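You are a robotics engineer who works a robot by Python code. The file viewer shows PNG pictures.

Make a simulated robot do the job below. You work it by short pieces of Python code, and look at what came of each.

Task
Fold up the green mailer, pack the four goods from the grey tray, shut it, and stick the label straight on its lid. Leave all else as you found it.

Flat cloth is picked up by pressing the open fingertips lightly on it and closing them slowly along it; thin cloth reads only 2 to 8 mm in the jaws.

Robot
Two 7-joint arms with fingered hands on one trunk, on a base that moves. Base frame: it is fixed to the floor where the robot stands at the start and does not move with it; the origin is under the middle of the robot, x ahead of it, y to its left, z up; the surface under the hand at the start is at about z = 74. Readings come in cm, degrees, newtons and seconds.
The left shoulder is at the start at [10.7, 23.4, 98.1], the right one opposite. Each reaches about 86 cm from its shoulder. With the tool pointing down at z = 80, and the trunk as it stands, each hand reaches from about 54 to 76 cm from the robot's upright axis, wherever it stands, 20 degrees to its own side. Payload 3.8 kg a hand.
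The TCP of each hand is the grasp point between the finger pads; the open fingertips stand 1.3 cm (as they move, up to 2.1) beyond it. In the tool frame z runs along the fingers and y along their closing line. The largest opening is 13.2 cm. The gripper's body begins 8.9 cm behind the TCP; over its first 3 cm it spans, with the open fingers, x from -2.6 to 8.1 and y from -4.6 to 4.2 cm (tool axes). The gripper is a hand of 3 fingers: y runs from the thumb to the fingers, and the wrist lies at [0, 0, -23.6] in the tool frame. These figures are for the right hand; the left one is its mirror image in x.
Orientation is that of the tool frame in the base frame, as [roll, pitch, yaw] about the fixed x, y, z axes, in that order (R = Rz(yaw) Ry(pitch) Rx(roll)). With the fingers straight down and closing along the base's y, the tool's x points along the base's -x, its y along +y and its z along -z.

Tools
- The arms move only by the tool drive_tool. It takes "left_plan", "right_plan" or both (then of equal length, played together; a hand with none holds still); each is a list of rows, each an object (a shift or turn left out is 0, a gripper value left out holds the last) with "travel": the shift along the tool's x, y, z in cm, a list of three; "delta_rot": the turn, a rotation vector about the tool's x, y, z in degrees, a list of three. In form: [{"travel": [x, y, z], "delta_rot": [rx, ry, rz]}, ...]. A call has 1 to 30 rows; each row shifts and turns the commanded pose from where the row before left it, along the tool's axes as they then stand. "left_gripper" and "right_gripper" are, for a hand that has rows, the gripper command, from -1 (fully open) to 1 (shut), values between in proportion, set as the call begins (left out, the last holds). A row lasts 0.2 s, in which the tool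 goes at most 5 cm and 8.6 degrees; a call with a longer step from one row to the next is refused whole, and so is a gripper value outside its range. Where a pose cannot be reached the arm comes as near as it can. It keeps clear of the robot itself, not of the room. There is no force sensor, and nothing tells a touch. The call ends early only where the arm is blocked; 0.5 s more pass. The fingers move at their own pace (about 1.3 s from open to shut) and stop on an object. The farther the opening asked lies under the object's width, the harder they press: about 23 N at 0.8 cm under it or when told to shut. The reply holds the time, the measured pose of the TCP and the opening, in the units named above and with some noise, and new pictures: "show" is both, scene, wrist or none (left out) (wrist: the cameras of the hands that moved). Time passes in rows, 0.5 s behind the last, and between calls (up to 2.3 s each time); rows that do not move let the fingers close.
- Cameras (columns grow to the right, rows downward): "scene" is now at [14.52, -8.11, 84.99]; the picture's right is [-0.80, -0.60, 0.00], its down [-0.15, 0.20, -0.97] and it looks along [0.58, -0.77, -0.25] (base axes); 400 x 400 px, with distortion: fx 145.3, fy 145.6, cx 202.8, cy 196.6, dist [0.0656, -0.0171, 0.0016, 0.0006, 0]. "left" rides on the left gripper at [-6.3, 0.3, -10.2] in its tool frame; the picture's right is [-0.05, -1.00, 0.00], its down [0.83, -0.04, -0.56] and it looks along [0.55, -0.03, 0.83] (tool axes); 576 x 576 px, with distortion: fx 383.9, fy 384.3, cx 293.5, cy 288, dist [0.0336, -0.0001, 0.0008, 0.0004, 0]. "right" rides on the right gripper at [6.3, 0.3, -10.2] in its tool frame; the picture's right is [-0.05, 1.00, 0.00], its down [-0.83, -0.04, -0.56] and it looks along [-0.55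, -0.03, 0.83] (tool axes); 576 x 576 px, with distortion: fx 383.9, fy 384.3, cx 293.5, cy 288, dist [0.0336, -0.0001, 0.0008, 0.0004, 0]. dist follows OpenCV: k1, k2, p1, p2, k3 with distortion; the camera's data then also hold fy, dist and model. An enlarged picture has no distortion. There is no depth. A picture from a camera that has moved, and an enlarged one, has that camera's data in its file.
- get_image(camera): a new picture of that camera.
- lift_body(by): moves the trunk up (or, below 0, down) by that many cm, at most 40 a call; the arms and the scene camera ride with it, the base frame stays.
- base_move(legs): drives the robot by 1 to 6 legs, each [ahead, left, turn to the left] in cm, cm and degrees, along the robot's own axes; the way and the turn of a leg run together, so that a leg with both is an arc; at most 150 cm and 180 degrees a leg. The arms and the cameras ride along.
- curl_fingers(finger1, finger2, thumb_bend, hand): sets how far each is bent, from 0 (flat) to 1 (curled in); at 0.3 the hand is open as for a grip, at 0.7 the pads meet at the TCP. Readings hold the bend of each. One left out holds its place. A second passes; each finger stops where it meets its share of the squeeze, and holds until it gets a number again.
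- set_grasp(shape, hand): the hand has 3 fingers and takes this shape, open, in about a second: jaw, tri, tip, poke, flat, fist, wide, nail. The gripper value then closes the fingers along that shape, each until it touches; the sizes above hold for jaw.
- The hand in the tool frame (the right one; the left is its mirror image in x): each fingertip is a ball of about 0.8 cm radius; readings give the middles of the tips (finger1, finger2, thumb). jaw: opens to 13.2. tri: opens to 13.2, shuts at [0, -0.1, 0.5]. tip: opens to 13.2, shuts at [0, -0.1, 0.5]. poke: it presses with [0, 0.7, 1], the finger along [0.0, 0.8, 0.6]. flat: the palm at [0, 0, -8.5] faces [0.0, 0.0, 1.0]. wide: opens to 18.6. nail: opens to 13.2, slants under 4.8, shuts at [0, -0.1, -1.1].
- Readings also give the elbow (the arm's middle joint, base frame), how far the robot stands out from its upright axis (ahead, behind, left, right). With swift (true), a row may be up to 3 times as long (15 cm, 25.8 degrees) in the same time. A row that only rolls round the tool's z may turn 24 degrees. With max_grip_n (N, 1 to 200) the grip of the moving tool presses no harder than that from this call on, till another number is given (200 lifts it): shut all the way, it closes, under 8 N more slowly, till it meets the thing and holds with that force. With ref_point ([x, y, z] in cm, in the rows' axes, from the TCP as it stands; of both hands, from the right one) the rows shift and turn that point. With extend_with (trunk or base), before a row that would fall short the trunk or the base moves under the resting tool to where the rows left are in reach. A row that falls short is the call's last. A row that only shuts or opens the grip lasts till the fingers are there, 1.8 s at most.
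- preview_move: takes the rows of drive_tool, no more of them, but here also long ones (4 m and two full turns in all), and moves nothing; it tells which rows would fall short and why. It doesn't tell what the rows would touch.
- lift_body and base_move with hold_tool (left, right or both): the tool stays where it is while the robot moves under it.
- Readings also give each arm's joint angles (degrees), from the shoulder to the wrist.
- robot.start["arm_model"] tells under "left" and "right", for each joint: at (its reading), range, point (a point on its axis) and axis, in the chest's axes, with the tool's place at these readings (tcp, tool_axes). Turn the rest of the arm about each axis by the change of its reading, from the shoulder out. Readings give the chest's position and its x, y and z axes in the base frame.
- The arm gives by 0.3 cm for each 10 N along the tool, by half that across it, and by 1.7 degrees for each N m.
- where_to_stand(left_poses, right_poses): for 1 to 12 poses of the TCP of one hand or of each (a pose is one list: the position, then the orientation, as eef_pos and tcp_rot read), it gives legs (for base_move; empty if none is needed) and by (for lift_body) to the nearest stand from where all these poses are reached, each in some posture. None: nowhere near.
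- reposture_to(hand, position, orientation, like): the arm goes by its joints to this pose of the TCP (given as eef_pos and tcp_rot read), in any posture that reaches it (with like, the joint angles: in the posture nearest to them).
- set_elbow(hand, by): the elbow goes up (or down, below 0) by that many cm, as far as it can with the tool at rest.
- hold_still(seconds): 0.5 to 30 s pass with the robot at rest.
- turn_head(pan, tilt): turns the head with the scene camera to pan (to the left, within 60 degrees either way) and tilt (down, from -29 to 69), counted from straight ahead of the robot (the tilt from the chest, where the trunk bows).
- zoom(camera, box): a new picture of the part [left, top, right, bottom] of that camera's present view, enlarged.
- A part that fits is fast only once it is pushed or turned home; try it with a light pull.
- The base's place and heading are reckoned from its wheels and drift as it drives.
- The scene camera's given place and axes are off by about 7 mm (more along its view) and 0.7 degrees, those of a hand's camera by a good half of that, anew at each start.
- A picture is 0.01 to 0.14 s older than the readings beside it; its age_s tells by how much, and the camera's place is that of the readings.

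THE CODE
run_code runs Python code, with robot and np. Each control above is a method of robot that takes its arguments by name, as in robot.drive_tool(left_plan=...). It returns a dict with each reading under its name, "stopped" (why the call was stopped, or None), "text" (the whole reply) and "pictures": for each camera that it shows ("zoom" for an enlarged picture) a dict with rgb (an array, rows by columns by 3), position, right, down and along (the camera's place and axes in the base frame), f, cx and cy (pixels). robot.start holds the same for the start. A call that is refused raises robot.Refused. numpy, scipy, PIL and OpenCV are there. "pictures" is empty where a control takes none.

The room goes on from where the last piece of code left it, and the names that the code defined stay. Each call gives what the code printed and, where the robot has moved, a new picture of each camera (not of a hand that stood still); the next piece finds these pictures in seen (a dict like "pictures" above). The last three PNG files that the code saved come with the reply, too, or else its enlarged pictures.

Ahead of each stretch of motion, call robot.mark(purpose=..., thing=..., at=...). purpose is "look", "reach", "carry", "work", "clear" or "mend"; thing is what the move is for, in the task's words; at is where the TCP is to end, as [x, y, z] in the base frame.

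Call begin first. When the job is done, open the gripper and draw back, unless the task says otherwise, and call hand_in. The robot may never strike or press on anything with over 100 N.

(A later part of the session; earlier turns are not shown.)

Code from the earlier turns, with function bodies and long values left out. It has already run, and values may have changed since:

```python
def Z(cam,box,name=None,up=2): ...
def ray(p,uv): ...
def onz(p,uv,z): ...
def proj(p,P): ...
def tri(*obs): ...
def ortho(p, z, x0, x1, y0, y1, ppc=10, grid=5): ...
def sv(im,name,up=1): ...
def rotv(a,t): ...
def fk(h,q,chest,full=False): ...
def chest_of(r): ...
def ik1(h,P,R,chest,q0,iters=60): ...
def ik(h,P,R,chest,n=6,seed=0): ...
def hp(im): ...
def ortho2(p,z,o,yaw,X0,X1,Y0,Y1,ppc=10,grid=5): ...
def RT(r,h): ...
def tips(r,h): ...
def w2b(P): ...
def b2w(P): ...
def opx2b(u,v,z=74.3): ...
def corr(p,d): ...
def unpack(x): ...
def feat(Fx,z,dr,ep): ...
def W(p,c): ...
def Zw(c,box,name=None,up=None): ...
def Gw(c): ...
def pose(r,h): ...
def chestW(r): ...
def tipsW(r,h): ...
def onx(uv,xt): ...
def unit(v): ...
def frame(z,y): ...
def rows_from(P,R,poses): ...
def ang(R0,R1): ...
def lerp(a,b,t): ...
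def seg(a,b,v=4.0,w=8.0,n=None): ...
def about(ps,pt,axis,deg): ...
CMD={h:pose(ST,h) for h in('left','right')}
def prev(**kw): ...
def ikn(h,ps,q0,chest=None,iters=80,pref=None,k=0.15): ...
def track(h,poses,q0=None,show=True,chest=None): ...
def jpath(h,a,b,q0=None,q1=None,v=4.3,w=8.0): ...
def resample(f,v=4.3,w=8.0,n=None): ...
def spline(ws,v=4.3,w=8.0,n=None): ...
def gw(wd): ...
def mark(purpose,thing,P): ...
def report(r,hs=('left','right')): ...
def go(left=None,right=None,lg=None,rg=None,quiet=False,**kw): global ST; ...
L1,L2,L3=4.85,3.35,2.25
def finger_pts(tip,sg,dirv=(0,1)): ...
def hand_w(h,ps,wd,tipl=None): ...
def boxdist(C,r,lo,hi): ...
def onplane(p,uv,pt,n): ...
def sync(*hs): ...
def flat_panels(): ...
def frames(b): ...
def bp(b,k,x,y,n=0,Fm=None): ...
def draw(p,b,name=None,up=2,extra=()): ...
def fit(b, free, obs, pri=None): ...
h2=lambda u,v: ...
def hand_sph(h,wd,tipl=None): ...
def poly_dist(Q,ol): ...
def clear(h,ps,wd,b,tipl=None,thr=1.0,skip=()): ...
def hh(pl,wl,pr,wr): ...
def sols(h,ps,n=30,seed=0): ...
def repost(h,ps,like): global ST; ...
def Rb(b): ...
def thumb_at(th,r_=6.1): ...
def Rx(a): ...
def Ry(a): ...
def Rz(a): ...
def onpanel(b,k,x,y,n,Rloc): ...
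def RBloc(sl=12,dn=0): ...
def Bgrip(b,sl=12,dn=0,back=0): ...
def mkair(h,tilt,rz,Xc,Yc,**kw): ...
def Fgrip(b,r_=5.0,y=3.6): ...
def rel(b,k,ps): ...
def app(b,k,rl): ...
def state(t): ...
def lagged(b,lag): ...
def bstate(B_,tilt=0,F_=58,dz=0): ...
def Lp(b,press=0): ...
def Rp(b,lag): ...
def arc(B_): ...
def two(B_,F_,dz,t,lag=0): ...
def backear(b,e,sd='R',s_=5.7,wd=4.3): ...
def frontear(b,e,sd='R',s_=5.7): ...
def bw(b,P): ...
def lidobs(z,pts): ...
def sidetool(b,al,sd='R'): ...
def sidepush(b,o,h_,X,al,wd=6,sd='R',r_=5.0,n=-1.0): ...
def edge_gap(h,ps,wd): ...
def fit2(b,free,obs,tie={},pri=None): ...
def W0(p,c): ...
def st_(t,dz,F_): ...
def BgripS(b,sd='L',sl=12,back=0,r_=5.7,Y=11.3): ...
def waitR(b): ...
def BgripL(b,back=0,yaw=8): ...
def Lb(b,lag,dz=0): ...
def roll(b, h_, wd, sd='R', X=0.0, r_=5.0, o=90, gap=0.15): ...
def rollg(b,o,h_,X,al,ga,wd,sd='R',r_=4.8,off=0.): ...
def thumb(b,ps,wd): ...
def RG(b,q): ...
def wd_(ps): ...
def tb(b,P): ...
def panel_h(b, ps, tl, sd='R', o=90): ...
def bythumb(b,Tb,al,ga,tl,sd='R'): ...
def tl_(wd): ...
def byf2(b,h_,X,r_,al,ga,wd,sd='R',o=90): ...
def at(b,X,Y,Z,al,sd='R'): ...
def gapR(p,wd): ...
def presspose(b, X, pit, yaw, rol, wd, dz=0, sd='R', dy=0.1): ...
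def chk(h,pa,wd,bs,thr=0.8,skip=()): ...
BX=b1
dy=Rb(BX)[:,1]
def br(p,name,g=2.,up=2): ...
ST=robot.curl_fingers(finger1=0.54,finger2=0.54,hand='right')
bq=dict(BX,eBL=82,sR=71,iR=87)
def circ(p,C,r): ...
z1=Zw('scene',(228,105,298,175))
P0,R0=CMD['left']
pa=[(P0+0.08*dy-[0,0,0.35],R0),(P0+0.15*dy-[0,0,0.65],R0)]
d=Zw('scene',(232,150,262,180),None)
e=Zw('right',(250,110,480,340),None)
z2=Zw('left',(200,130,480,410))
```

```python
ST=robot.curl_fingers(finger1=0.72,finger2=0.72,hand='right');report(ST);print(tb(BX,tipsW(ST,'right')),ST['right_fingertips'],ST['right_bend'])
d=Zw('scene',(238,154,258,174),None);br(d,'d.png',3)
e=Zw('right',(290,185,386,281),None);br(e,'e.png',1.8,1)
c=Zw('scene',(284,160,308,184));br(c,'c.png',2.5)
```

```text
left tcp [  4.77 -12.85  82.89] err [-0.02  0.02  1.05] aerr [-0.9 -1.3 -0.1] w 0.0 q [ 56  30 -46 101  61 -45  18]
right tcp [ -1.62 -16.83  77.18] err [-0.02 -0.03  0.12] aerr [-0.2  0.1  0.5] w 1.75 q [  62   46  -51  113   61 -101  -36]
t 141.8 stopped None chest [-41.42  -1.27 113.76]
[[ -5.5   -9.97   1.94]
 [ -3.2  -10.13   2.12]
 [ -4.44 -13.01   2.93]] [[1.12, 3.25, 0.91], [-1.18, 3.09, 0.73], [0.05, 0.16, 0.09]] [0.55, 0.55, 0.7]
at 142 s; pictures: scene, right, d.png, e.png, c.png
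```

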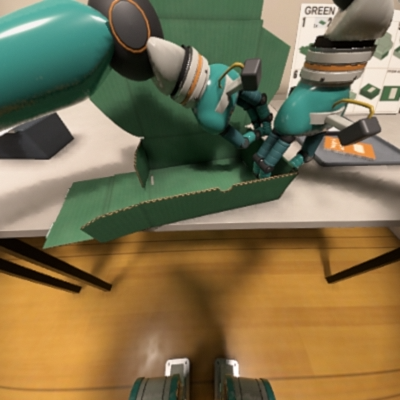

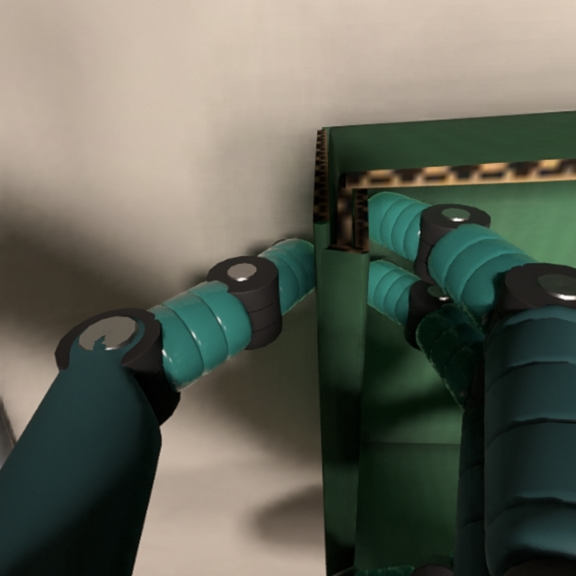

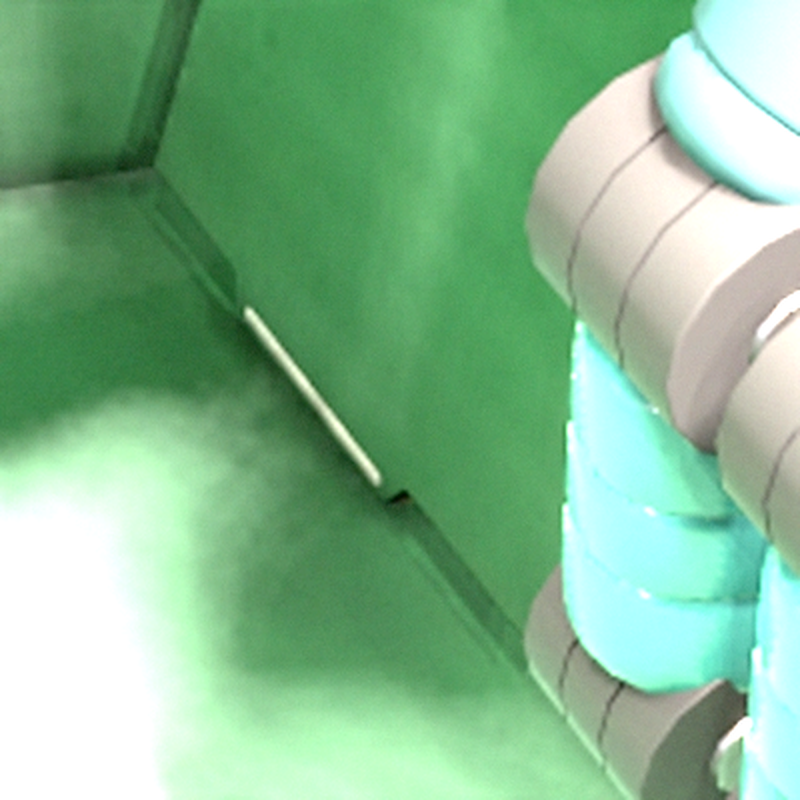

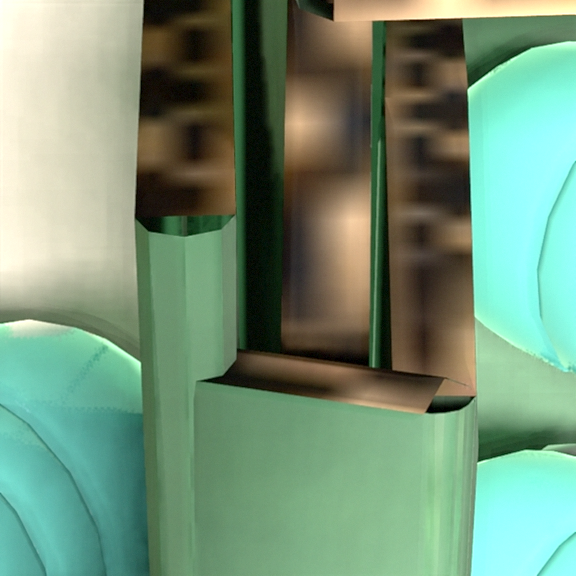

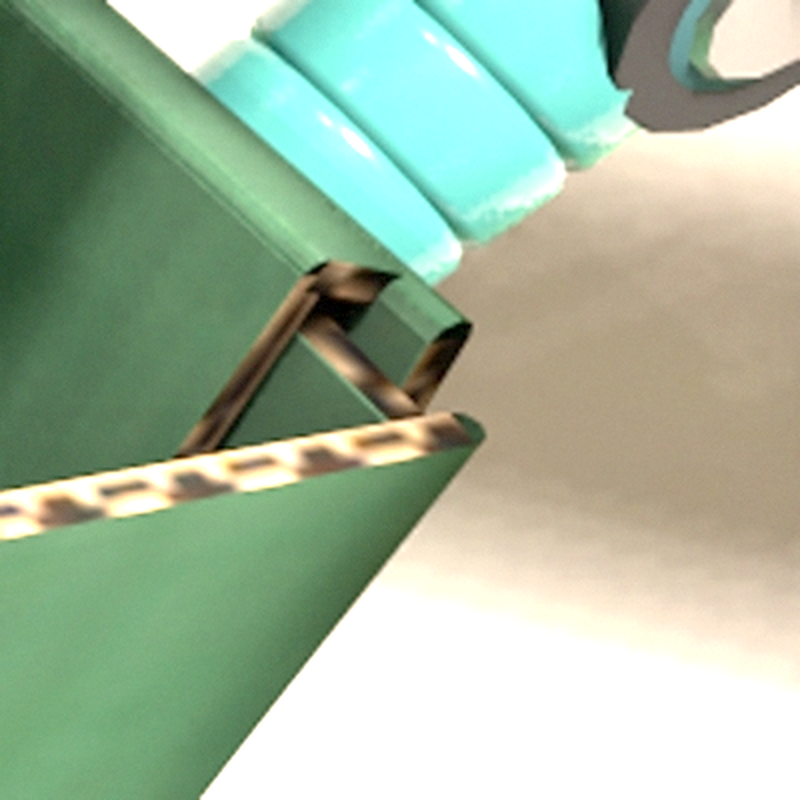

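```python
d=Zw('scene',(238,154,258,174),None);br(d,'d0.png',3,1)
P0,R0=CMD['left']
pa=[(P0+[0,0,0.25],R0),(P0+[0,0,0.45],R0),(P0+[0,0,0.45],R0)]
go(left=pa);report(ST,['right']);print(tb(BX,tipsW(ST,'right')),ST['right_fingertips'],ST['right_bend'])
d=Zw('scene',(238,154,258,174),None);br(d,'d.png',3)
e=Zw('right',(290,185,386,281),None);br(e,'e.png',1.8,1)
```

```text
left tcp [  4.79 -12.86  82.92] err [0.   0.01 0.63] aerr [-0.6 -0.8 -0. ] w 0.0 q [ 56  30 -46 101  61 -46  18]
t 142.7 stopped None chest [-41.28  -1.26 113.82]
right tcp [ -1.57 -16.87  77.19] err [ 0.02 -0.07  0.13] aerr [-0.2  0.1  0.5] w 1.59 q [  62   46  -51  113   61 -101  -36]
t 142.7 stopped None chest [-41.28  -1.26 113.82]
[[ -5.52 -10.21   1.92]
 [ -3.18 -10.29   2.05]
 [ -4.3  -12.98   2.87]] [[1.17, 3.06, 0.95], [-1.17, 2.98, 0.82], [-0.06, 0.25, 0.16]] [0.56, 0.56, 0.7]
at 143 s; pictures: scene, d0.png, d.png, e.png
```

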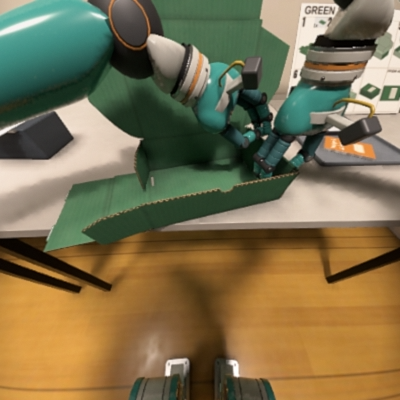

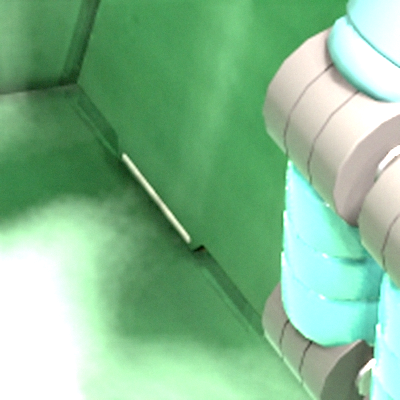

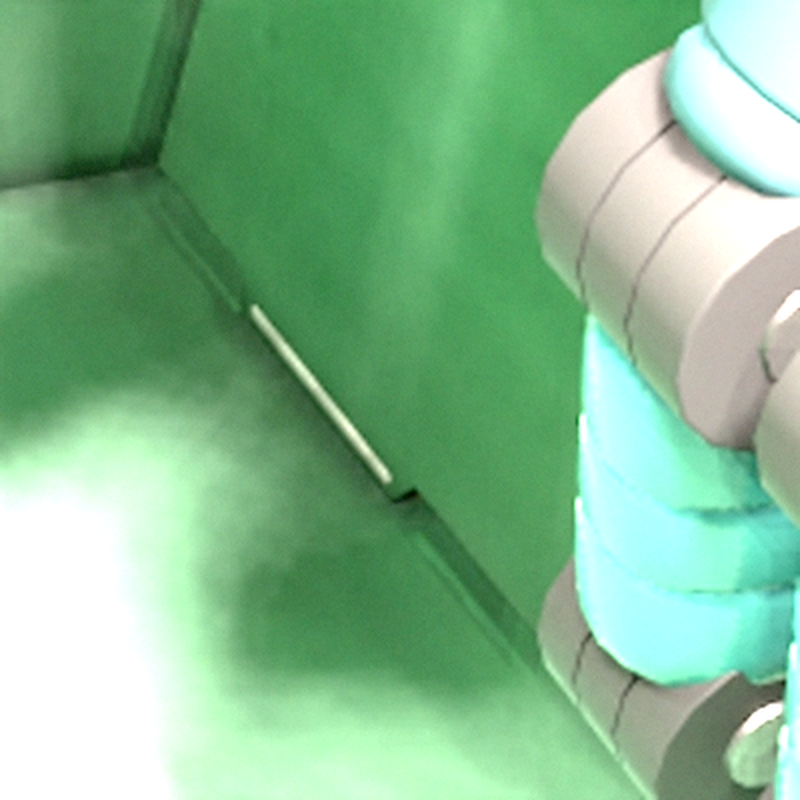

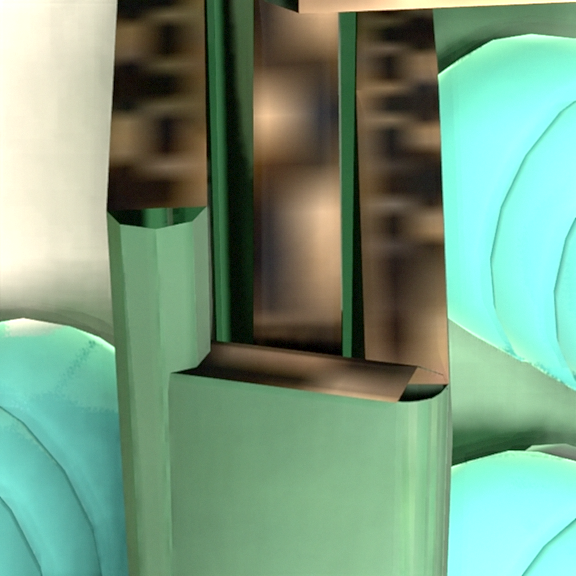

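```python
P0,R0=CMD['left']
pa=[(P0+[0,0,0.12],R0),(P0+[0,0,0.24],R0),(P0+[0,0,0.35],R0),(P0+[0,0,0.35],R0)]
go(left=pa,right=[CMD['right']],rg=1.0);print(tb(BX,tipsW(ST,'right')),ST['right_fingertips'],ST['right_bend'],tb(BX,tipsW(ST,'left')))
d=Zw('scene',(238,154,258,174),None);br(d,'d.png',3)
e=Zw('right',(290,185,386,281),None);br(e,'e.png',1.8,1)
```

```text
left tcp [  4.71 -13.07  82.94] err [-0.08 -0.21  0.3 ] aerr [-0.3 -0.5 -0.1] w 0.0 q [ 56  30 -46 101  61 -46  19]
right tcp [ -1.55 -16.91  77.1 ] err [ 0.04 -0.11  0.04] aerr [-0.2  0.1  0.5] w 0.51 q [  62   46  -51  113   60 -101  -36]
t 143.8 stopped None chest [-41.24  -1.28 113.82]
[[ -5.55 -11.13   2.05]
 [ -3.15 -11.02   2.3 ]
 [ -4.31 -13.13   2.76]] [[1.2, 2.18, 0.78], [-1.2, 2.28, 0.52], [-0.04, 0.15, 0.18]] [0.62, 0.61, 0.7] [[  1.89 -11.9    9.33]
 [  3.96 -11.38   8.24]
 [  2.74 -11.28   8.77]]
at 145 s; pictures: scene, right, d.png, e.png
```

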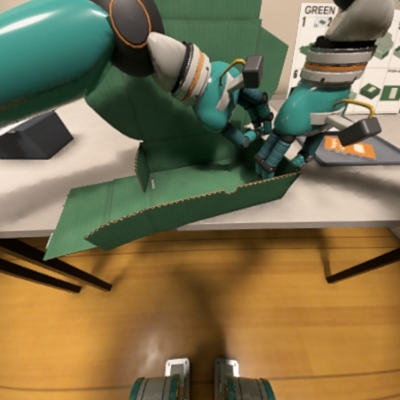

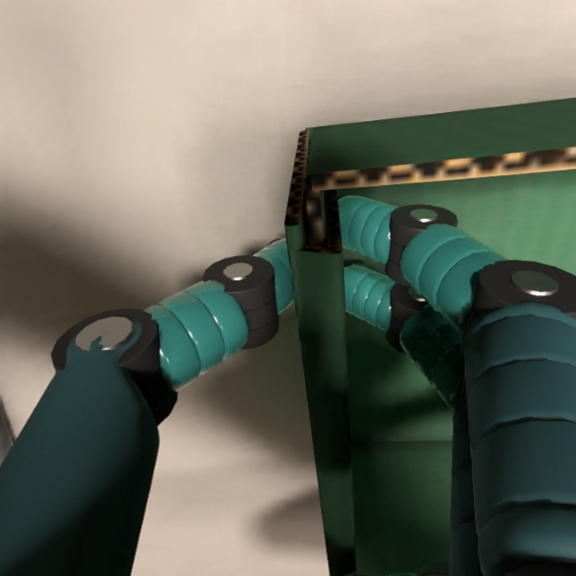

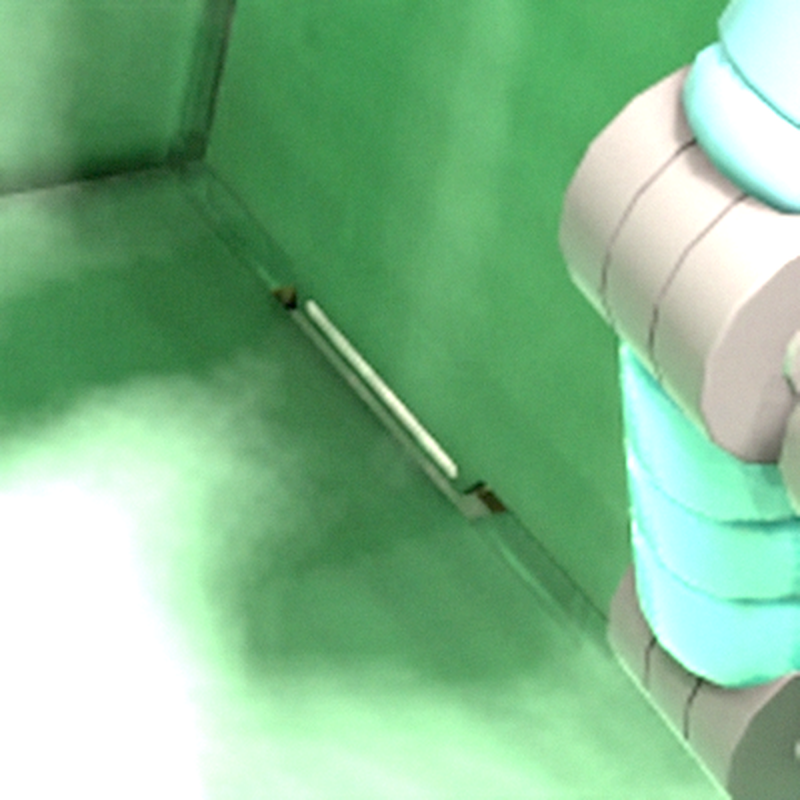

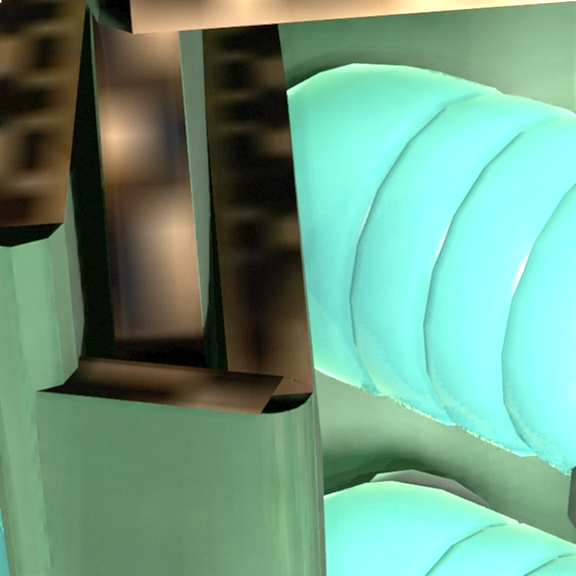

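```python
P0,R0=CMD['left']
pa=[(P0-0.05*dy-[0,0,0.4],R0),(P0-0.05*dy-[0,0,0.8],R0),(P0-0.05*dy-[0,0,0.9],R0)]
go(left=pa);report(ST,['right']);print(tb(BX,tipsW(ST,'left')))
d=Zw('scene',(238,154,258,174),None);br(d,'d.png',3)
e=Zw('right',(270,185,366,281),None);br(e,'e.png',1.8,1)
z2=Zw('left',(200,130,480,410));br(z2,'l.png',1.6,1)
```

```text
left tcp [  4.68 -12.96  82.95] err [-0.12 -0.04  1.21] aerr [-0.9 -1.3 -0.1] w 0.0 q [ 56  29 -46 101  61 -45  18]
t 147.7 stopped None chest [-41.33  -1.25 113.84]
right tcp [ -1.63 -16.92  77.1 ] err [-0.04 -0.11  0.04] aerr [-0.1  0.3  0.5] w 0.54 q [  61   47  -51  113   60 -101  -36]
t 147.7 stopped None chest [-41.33  -1.25 113.84]
[[  1.88 -11.77   9.35]
 [  3.92 -11.27   8.31]
 [  2.78 -11.09   8.9 ]]
at 148 s; pictures: scene, d.png, e.png, l.png
```

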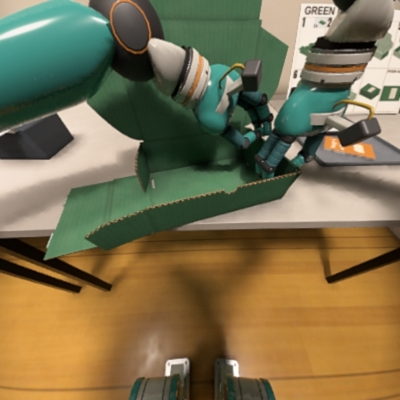

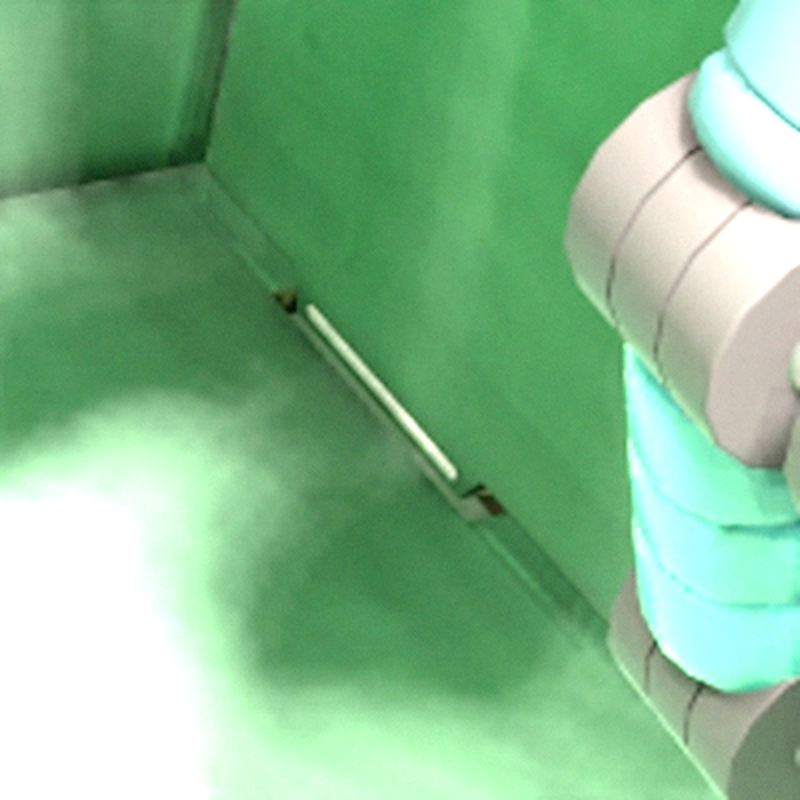

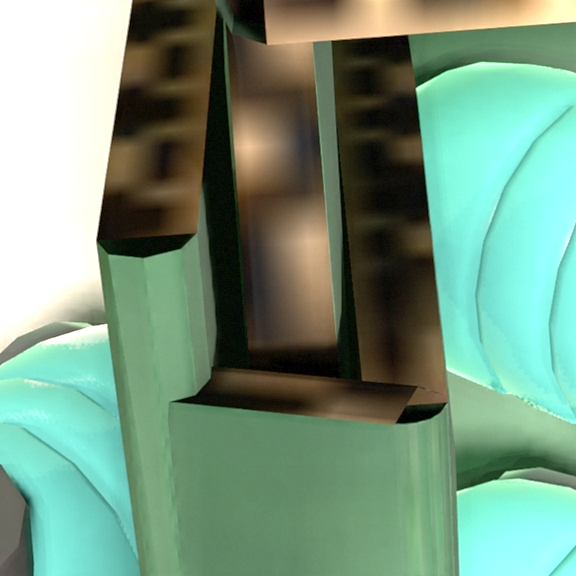

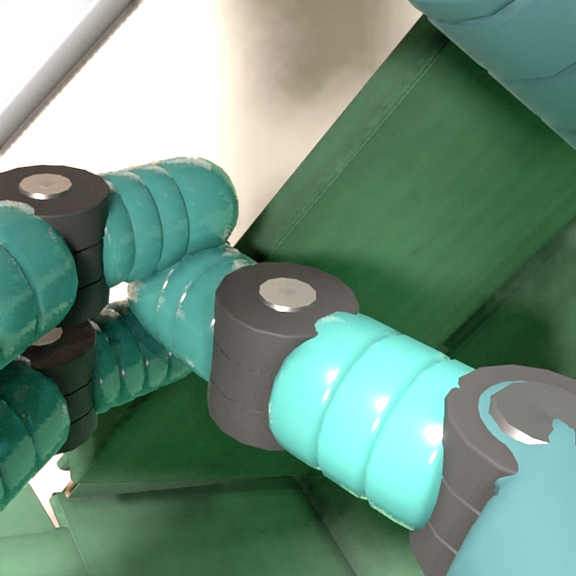

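```python
Pr,Rr=CMD['right'];yt=Rr[:,1]
pa=[(Pr-0.4*yt,Rr),(Pr-0.8*yt,Rr),(Pr-0.9*yt,Rr)]
mark('work','right inner wall of the mailer',pa[-1][0]);go(right=pa);report(ST,['left']);print(tb(BX,tipsW(ST,'right')),ST['right_fingertips'],tb(BX,tipsW(ST,'left')))
d=Zw('scene',(238,154,258,174),None);br(d,'d.png',3)
e=Zw('right',(260,110,430,280),None);br(e,'e.png',1.8,1)
```

```text
right tcp [ -1.38 -17.47  77.02] err [-0.01  0.2  -0.09] aerr [0.2 0.3 0.5] w 0.58 q [  61   48  -50  113   61 -100  -37]
t 148.6 stopped None chest [-41.29  -1.23 113.82]
left tcp [  4.59 -13.01  82.86] err [-0.21 -0.1   1.12] aerr [-1.  -1.4 -0.1] w 0.0 q [ 56  29 -46 100  61 -45  18]
t 148.6 stopped None chest [-41.29  -1.23 113.82]
[[ -5.51 -11.69   2.05]
 [ -3.19 -11.5    2.16]
 [ -4.4  -13.68   2.8 ]] [[1.19, 2.19, 0.72], [-1.13, 2.38, 0.59], [0.07, 0.17, 0.06]] [[  1.78 -11.8    9.26]
 [  3.92 -11.31   8.35]
 [  2.68 -11.13   8.81]]
at 149 s; pictures: scene, right, d.png, e.png
```

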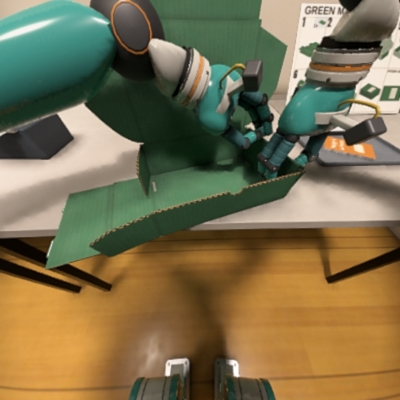

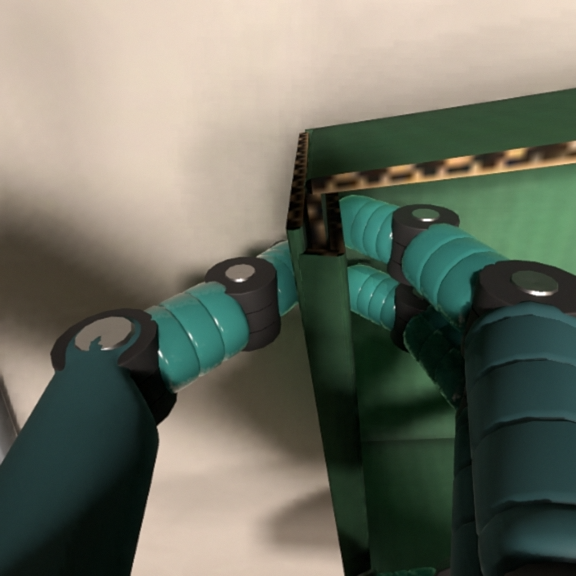

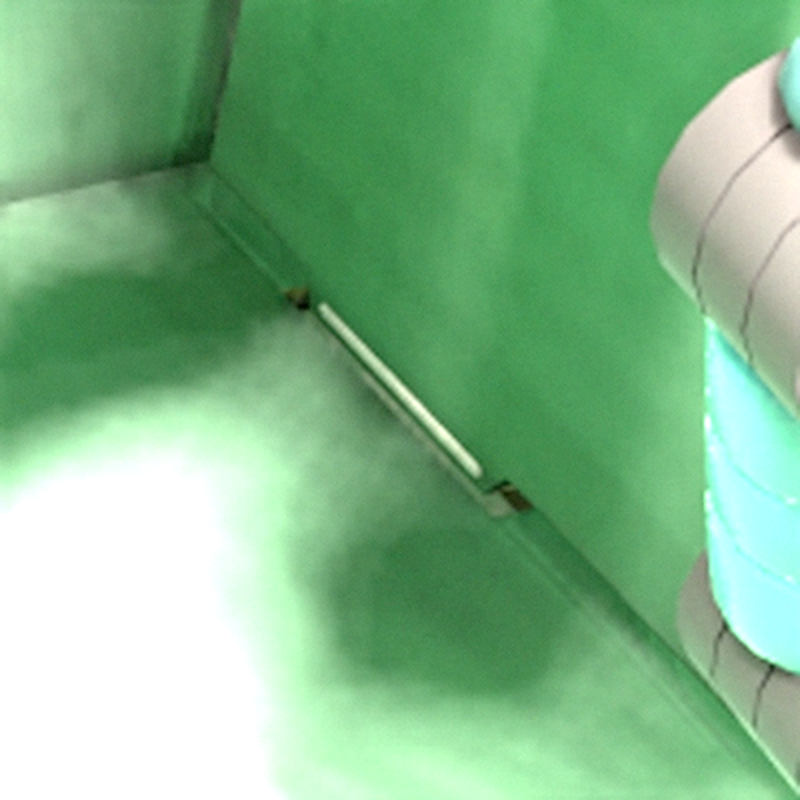

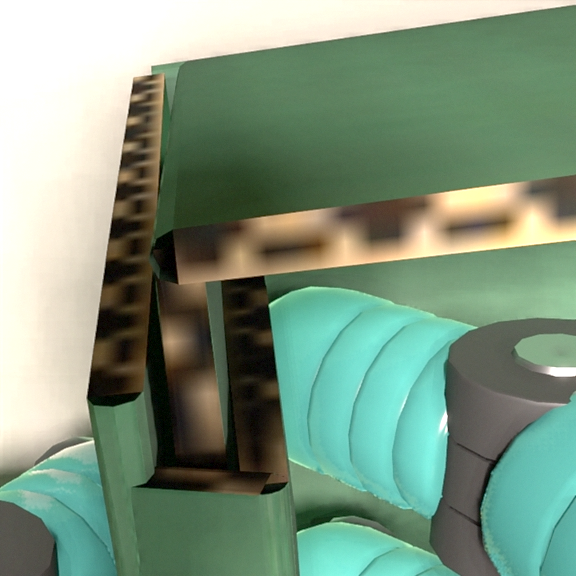

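```python
Pr,Rr=CMD['right']
pa=[(Pr+0.25*yt-[0,0,0.25],Rr),(Pr+0.3*yt-[0,0,0.5],Rr),(Pr+0.3*yt-[0,0,0.5],Rr),(Pr+0.3*yt-[0,0,0.5],Rr)]
go(right=pa,rg=1.0,max_grip_n=12);report(ST,['left']);print(tb(BX,tipsW(ST,'right')),ST['right_fingertips'],tb(BX,tipsW(ST,'left')))
d=Zw('scene',(238,154,258,174),None);br(d,'d.png',3)
e=Zw('right',(260,110,430,280),None);br(e,'e.png',1.8,1)
```

```text
right tcp [ -1.44 -17.31  76.98] err [0.01 0.08 0.39] aerr [0.1 0.2 0.6] w 0.59 q [  61   47  -50  112   61 -100  -37]
t 149.8 stopped None chest [-41.41  -1.2  113.83]
left tcp [  4.58 -13.    82.85] err [-0.22 -0.09  1.11] aerr [-1.  -1.4 -0.1] w 0.0 q [ 56  29 -46 100  61 -45  18]
t 149.8 stopped None chest [-41.41  -1.2  113.83]
[[ -5.61 -11.55   2.07]
 [ -3.21 -11.33   2.12]
 [ -4.37 -13.66   2.79]] [[1.27, 2.16, 0.66], [-1.13, 2.38, 0.59], [0.03, 0.02, 0.04]] [[  1.77 -11.79   9.25]
 [  3.91 -11.3    8.34]
 [  2.67 -11.12   8.8 ]]
at 150 s; pictures: scene, d.png, e.png
```

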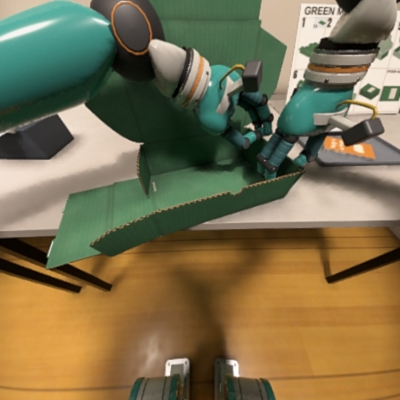

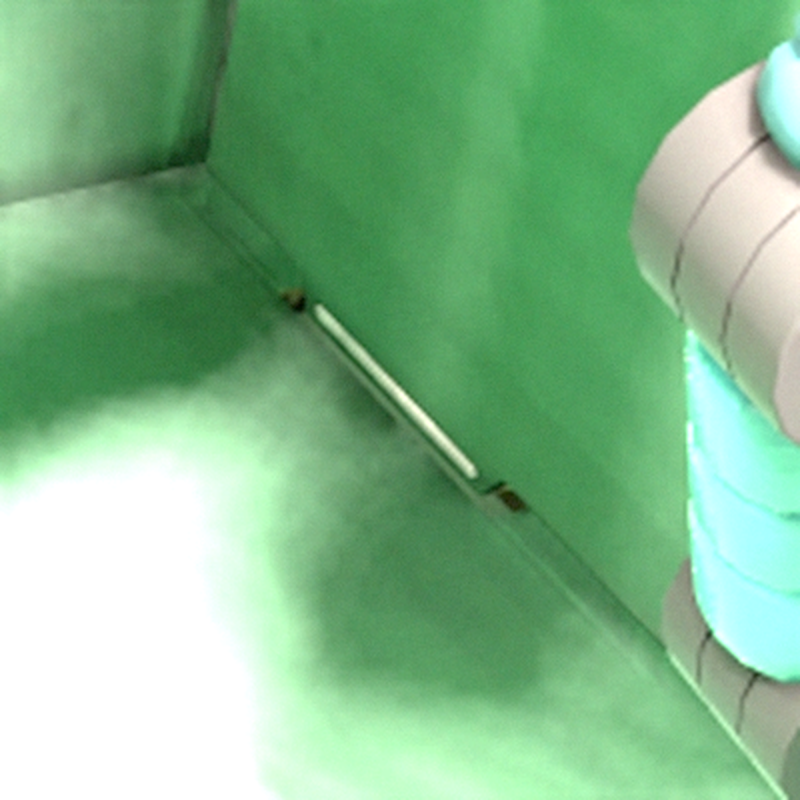

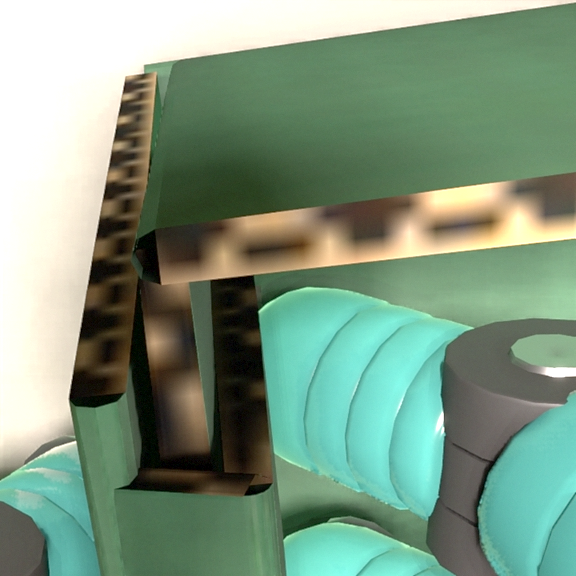

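```python
ps=Zw('scene',(30,70,320,360),'s.png');pr_=Gw('right');sv(pr_['rgb'],'r.png',2)
```

```text
at 150 s; pictures: s.png, r.png
```

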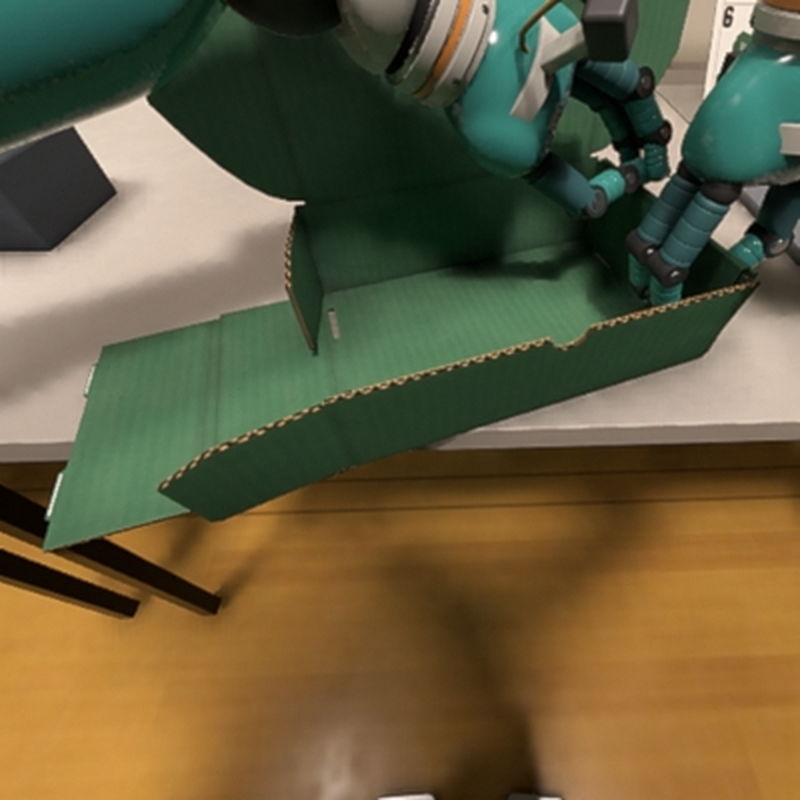

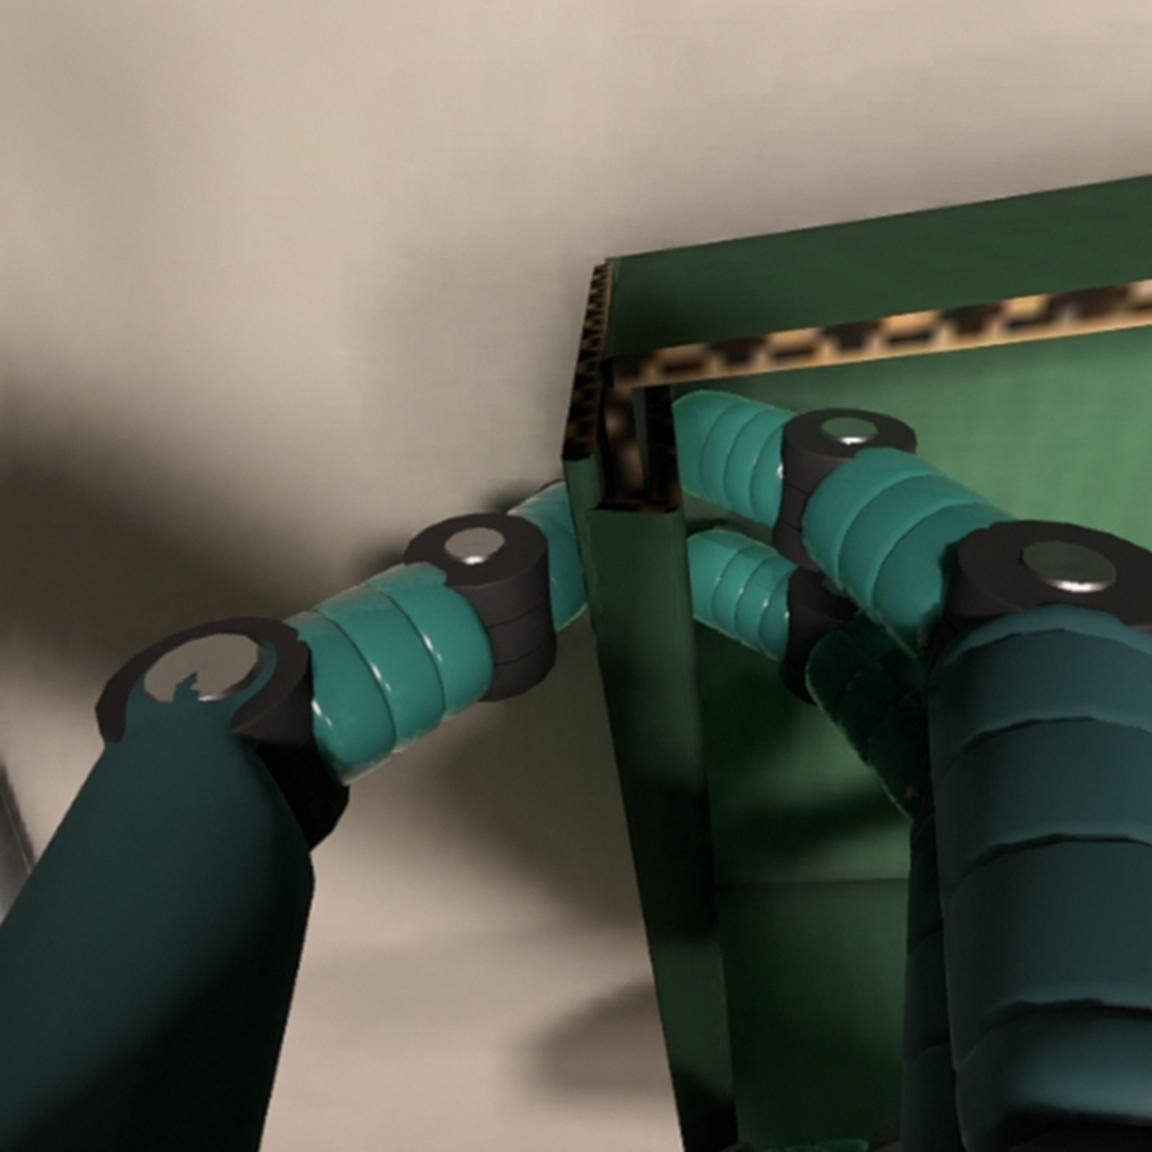

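```python
obs=[(ps,h2(45,550),'iL',-7.35,27.45),(ps,h2(103,348),'iL',7.35,27.45),(ps,h2(331,309),'base',5.7,11.7),(ps,h2(337,338),'base',2.7,11.7),(ps,h2(702,355),'F',-7.95,-12.05,-0.14),(ps,h2(756,282),'F',-15.25,-12.05),(ps,h2(567,335),'F',-15.25,0),(ps,h2(300,205),'B',15.3,11.6),(ps,h2(159,488),'eFL',-13.5,19.5),(ps,h2(315,353),'eBL',8.45,19.4),
(pr_,h2(602,265),'oR',-7.9,-12.3),(pr_,h2(578,458),'oR',-8.05,-19.65),(pr_,h2(614,372),'F',-15.25,-12.05),(pr_,h2(670,510),'iR',-7.62,-20.3)]
b1=fit2(dict(BX,rz=20,eBL=80,sR=74,iR=106),['x','y','rz','F','B','oR','eBL','eFL'],obs)
draw(ps,b1,'s.png');draw(pr_,b1,'r.png')
z=Zw('scene',(138,172,168,202));br(z,'z.png',1.5)
print(tb(b1,tipsW(ST,'right')),tb(b1,tipsW(ST,'left')),L1,L2,L3)
```

```text
{'x': -1.3, 'y': -3.4, 'rz': 19.5, 'F': 84.8, 'B': 85.4, 'oR': 89.2, 'eBL': 81.0, 'eFL': -6.6} res [0.07 0.19 0.24 0.01 0.41 0.13 0.12 0.17 0.04 0.07 0.21 0.11 0.18 0.1 ]
[[ -5.86 -10.83   2.07]
 [ -3.45 -10.82   2.12]
 [ -4.81 -13.04   2.79]] [[  1.47 -11.71   9.25]
 [  3.65 -11.41   8.34]
 [  2.43 -11.12   8.8 ]] 4.85 3.35 2.25
at 150 s; pictures: s.png, r.png, z.png
```

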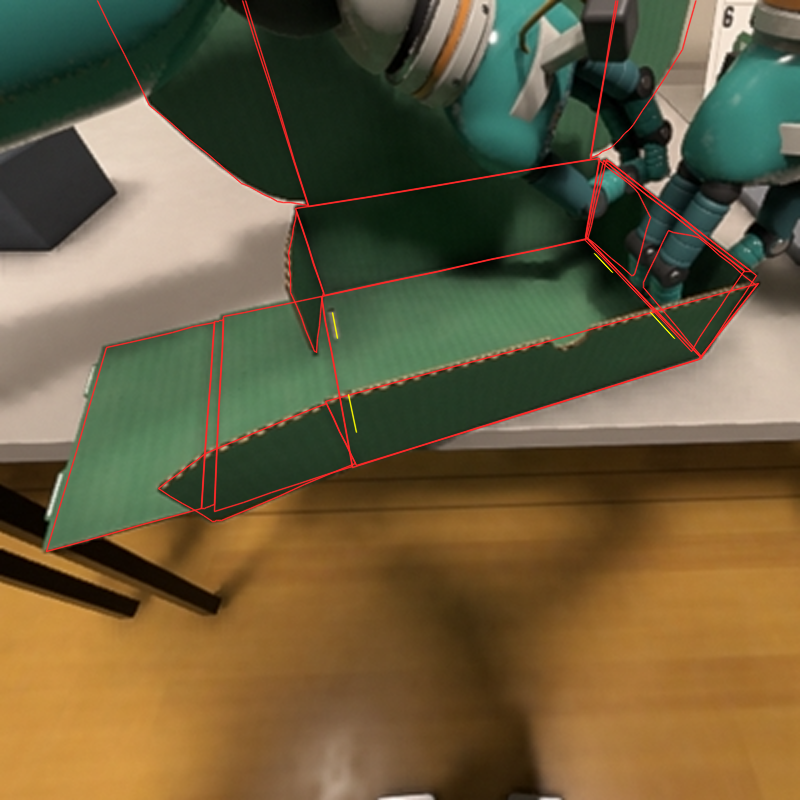

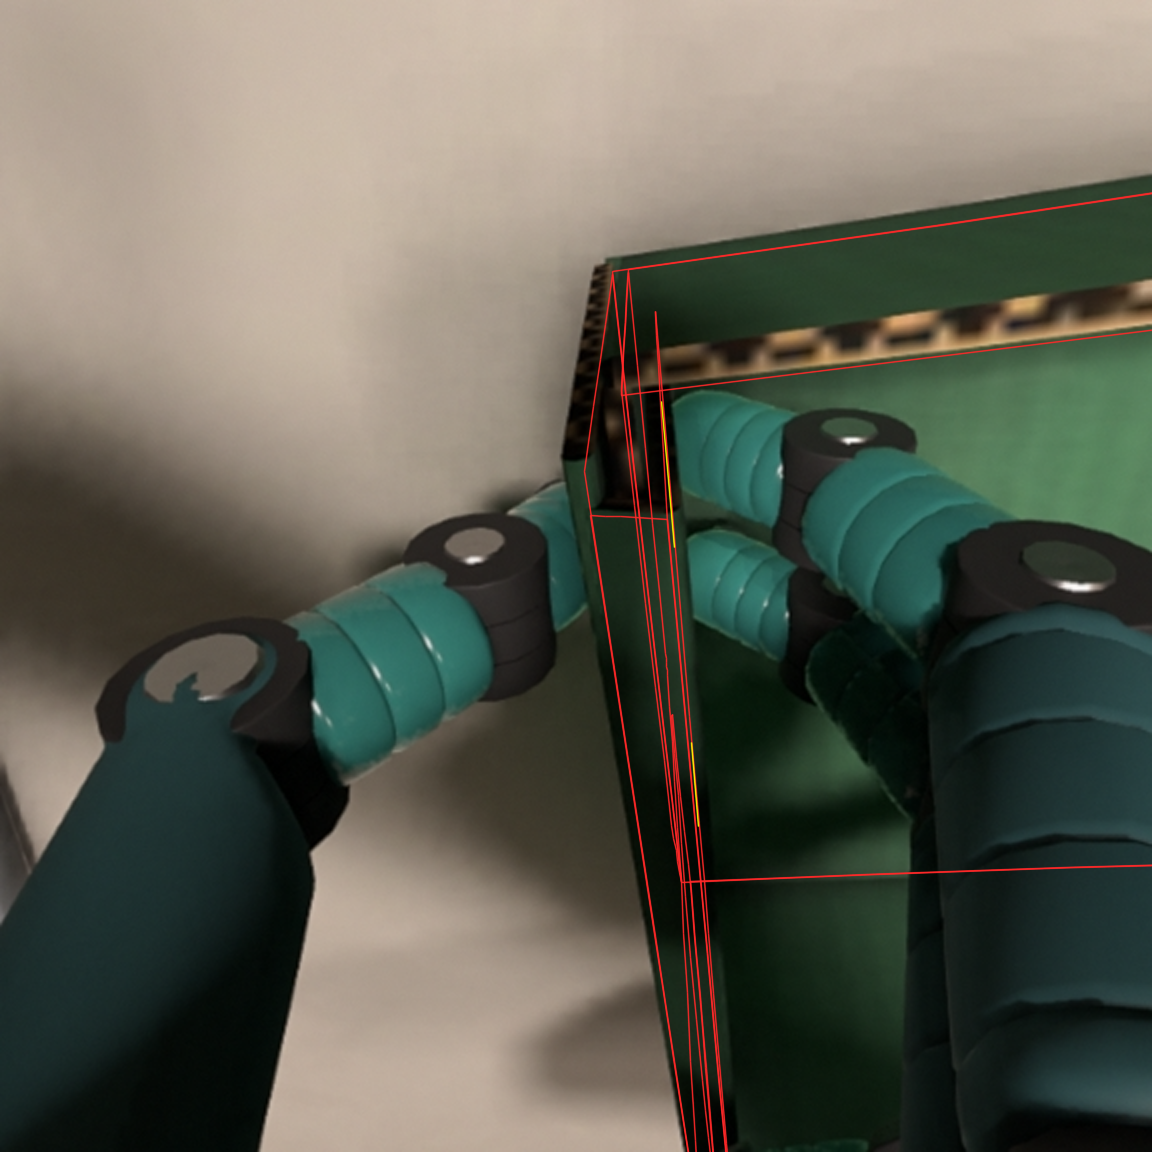

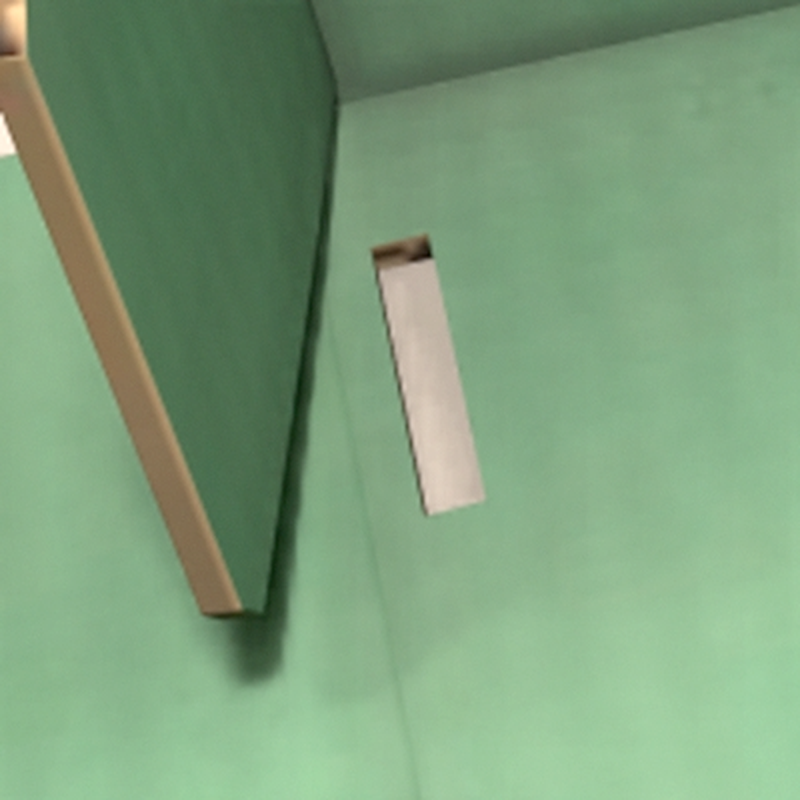

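```python
BX=b1;BX['eFR']=90;BX['eBR']=90
def hand_sph(h,wd,tipl=None):
    sx=1 if h=='right' else -1;S=[]
    zt=lambda y:np.interp(y,[7.45,8.4,9.2,10.1],[0.5,0.1,-0.45,-1.3])
    tl=tipl or [(1.2,wd/2+0.8,zt(wd/2+0.8)),(-1.2,wd/2+0.8,zt(wd/2+0.8)),(0,-wd/2-0.85,zt(wd/2+0.8)-0.08)]
    for i,t in enumerate(tl):
        sg=1 if i<2 else -1
        a=np.radians(np.interp(sg*t[1],[-1,0.8,7.45,9.2,10.1],[-52,-40,6,24,40]))
        pts=finger_pts(t,sg,(sg*np.sin(a),np.cos(a)))
        for (a,b,r0,r1,nm) in((pts[0],pts[1],1.05,1.0,'prox'),(pts[1],pts[2],0.95,0.88,'mid'),(pts[2],pts[3],0.85,0.8,'dist')):
            for u in np.linspace(0,1,6): S.append((a+(b-a)*u,r0+(r1-r0)*u,('f1','f2','th')[i]+nm))
    for y in(-1.9,0,1.9):
        for z in(-11.3,-13): S.append((np.array([0,y,z]),2.8,'palm'))
    for z in(-16,-19): S.append((np.array([0,0,z]),3.4,'neck'))
    S.append((np.array([0,0,-23.6]),4.5,'wrist'))
    for u in np.linspace(0,1,3): S.append((np.array([sx*(6.8+1.6*u),0.3,-11-2.4*u]),1.6,'cam'))
    S.append((np.array([sx*4.3,0,-12.5]),1.4,'cam'));S.append((np.array([sx*6.5,0,-16]),1.2,'cable'))
    for z in(-12.5,-14,-15.5): S.append((np.array([-sx*3.7,0,z]),1.2,'plug'))
    return np.array([a for a,b,c in S]),np.array([b for a,b,c in S]),[c for a,b,c in S]
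def Lside(b,X,Y,Z,pit=14,yaw=0,rol=0):
    a=np.radians(pit);return (bp(b,'base',X,Y,Z),Rb(b)@Rz(yaw)@frame([0,-np.cos(a),-np.sin(a)],[1,0,0])@Rz(rol))
for X,Y in((-2,21),(-2,18),(-1.6,15),(-0.6,12.5),(0,11),(0,10),(0,9.5)):
    p=Lside(BX,X,Y,4.6);print(X,Y,clear('left',p,18.6,BX,thr=1.0))
p=Lside(BX,0,10.2,4.6)
for w in(17.5,17,16.5): print(w,clear('left',p,w,dict(BX,eFL=50),thr=0.6))
track('left',[Lside(BX,-2,21,5.5),p],q0=[20,45,-12,100,110,-50,10])
```

```text
-2 21 {}
-2 18 {}
-1.6 15 {'eFL': (-0.9, 'thmid-')}
-0.6 12.5 {'B': (0.9, 'f2dist-'), 'eFL': (-0.9, 'thmid+'), 'eBL': (0.8, 'f2dist-')}
0 11 {'F': (0.6, 'thdist-'), 'B': (0.3, 'f2dist-'), 'eFL': (-0.9, 'thmid-'), 'eBL': (0.3, 'f2dist-'), 'fL': (0.8, 'f2mid-')}
0 10 {'F': (-0.1, 'thdist-'), 'B': (-0.4, 'f2dist-'), 'lid': (0.5, 'f2dist-'), 'eFL': (-0.9, 'thmid-'), 'eBL': (-0.4, 'f2mid-'), 'fL': (0.5, 'f2mid-')}
0 9.5 {'F': (-0.4, 'thmid-'), 'B': (-0.8, 'f2mid-'), 'lid': (0.3, 'f2dist-'), 'eFL': (-0.8, 'thmid-'), 'eBL': (-0.7, 'f2mid-'), 'fL': (0.3, 'f2mid-')}
17.5 {'F': (-0.5, 'thdist-'), 'B': (-0.7, 'f2dist-'), 'lid': (0.4, 'f2dist-'), 'eFL': (-0.5, 'thdist-'), 'eBL': (-0.7, 'f2dist-'), 'fL': (0.5, 'f2dist-')}
17 {'F': (-0.6, 'thdist-'), 'B': (-0.8, 'f2dist-'), 'lid': (0.4, 'f2dist-'), 'eFL': (-0.7, 'thdist-'), 'eBL': (-0.8, 'f2dist+'), 'fL': (0.5, 'f2dist-')}
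16.5 {'F': (-0.8, 'thdist-'), 'B': (-0.8, 'f2dist+'), 'lid': (0.4, 'f2dist-'), 'eFL': (-0.8, 'thdist-'), 'eBL': (-0.9, 'f2mid-'), 'fL': (0.5, 'f2dist-')}
[-10.2  15.7  79.6] [ -5  45  -4 116 116 -50   3] e0.0 elb [-46.  46.  91.] wr [-18.  37.  85.]
[-4.7  6.2 78.8] [ 11  41 -20 113 102 -39  16] e0.0 elb [-38.  43.  88.] wr [-12.  28.  84.]
at 150 s; pictures: none, as the robot has not moved
```

```python
c0=CMD['left'];pre=Lside(BX,-2,19.5,5.4)
w1=(c0[0]+np.array([0,0,3.0])+Rb(BX)@np.array([-0.3,1.0,0]),c0[1])
w2=(bp(BX,'base',0.8,-2,13.3),lerp(c0,pre,0.25)[1]);w3=(bp(BX,'base',-1.5,12,12.5),lerp(c0,pre,0.7)[1]);w4=(bp(BX,'base',-2,18.5,9.5),lerp(c0,pre,0.95)[1])
pa=[(c0[0]+[0,0,1.6],c0[1])]+spline([(c0[0]+[0,0,1.6],c0[1]),w1,w2,w3,w4,pre],v=4.4);print(len(pa))
CR,rR,nR=hand_w('right',pose(ST,'right'),0.6,[tuple(t) for t in ST['right_fingertips']])
chk('left',pa,0,BX,thr=1.2);print([gapR(p,0)[0] for p in pa[:5]]);print(clear('left',pre,18.6,BX,thr=1.5),clear('left',pre,13,BX,thr=1.5),clear('left',pre,7,BX,thr=1.5))
r=prev(left=pa)
```

```text
10
0 [  2.6 -11.    9.2] {'lid': (0.7, 'wrist+'), 'tuck': (0.9, 'wrist+'), 'eBR': (1.0, 'f1dist+'), 'oR': (0.9, 'thdist+'), 'sR': (0.3, 'thdist-'), 'iR': (0.3, 'thdist-')}
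[2.6, 2.6, 4.0, 7.1, 10.7]
{} {'eFL': (-0.8, 'thdist-')} {}
every row is in reach
left fingertips at the last pose, as now bent (base frame): [[35.8, -28.2, 80.6], [36.1, -27.7, 78.3], [35.6, -27.7, 79.5]]
at 150 s; pictures: scene
```

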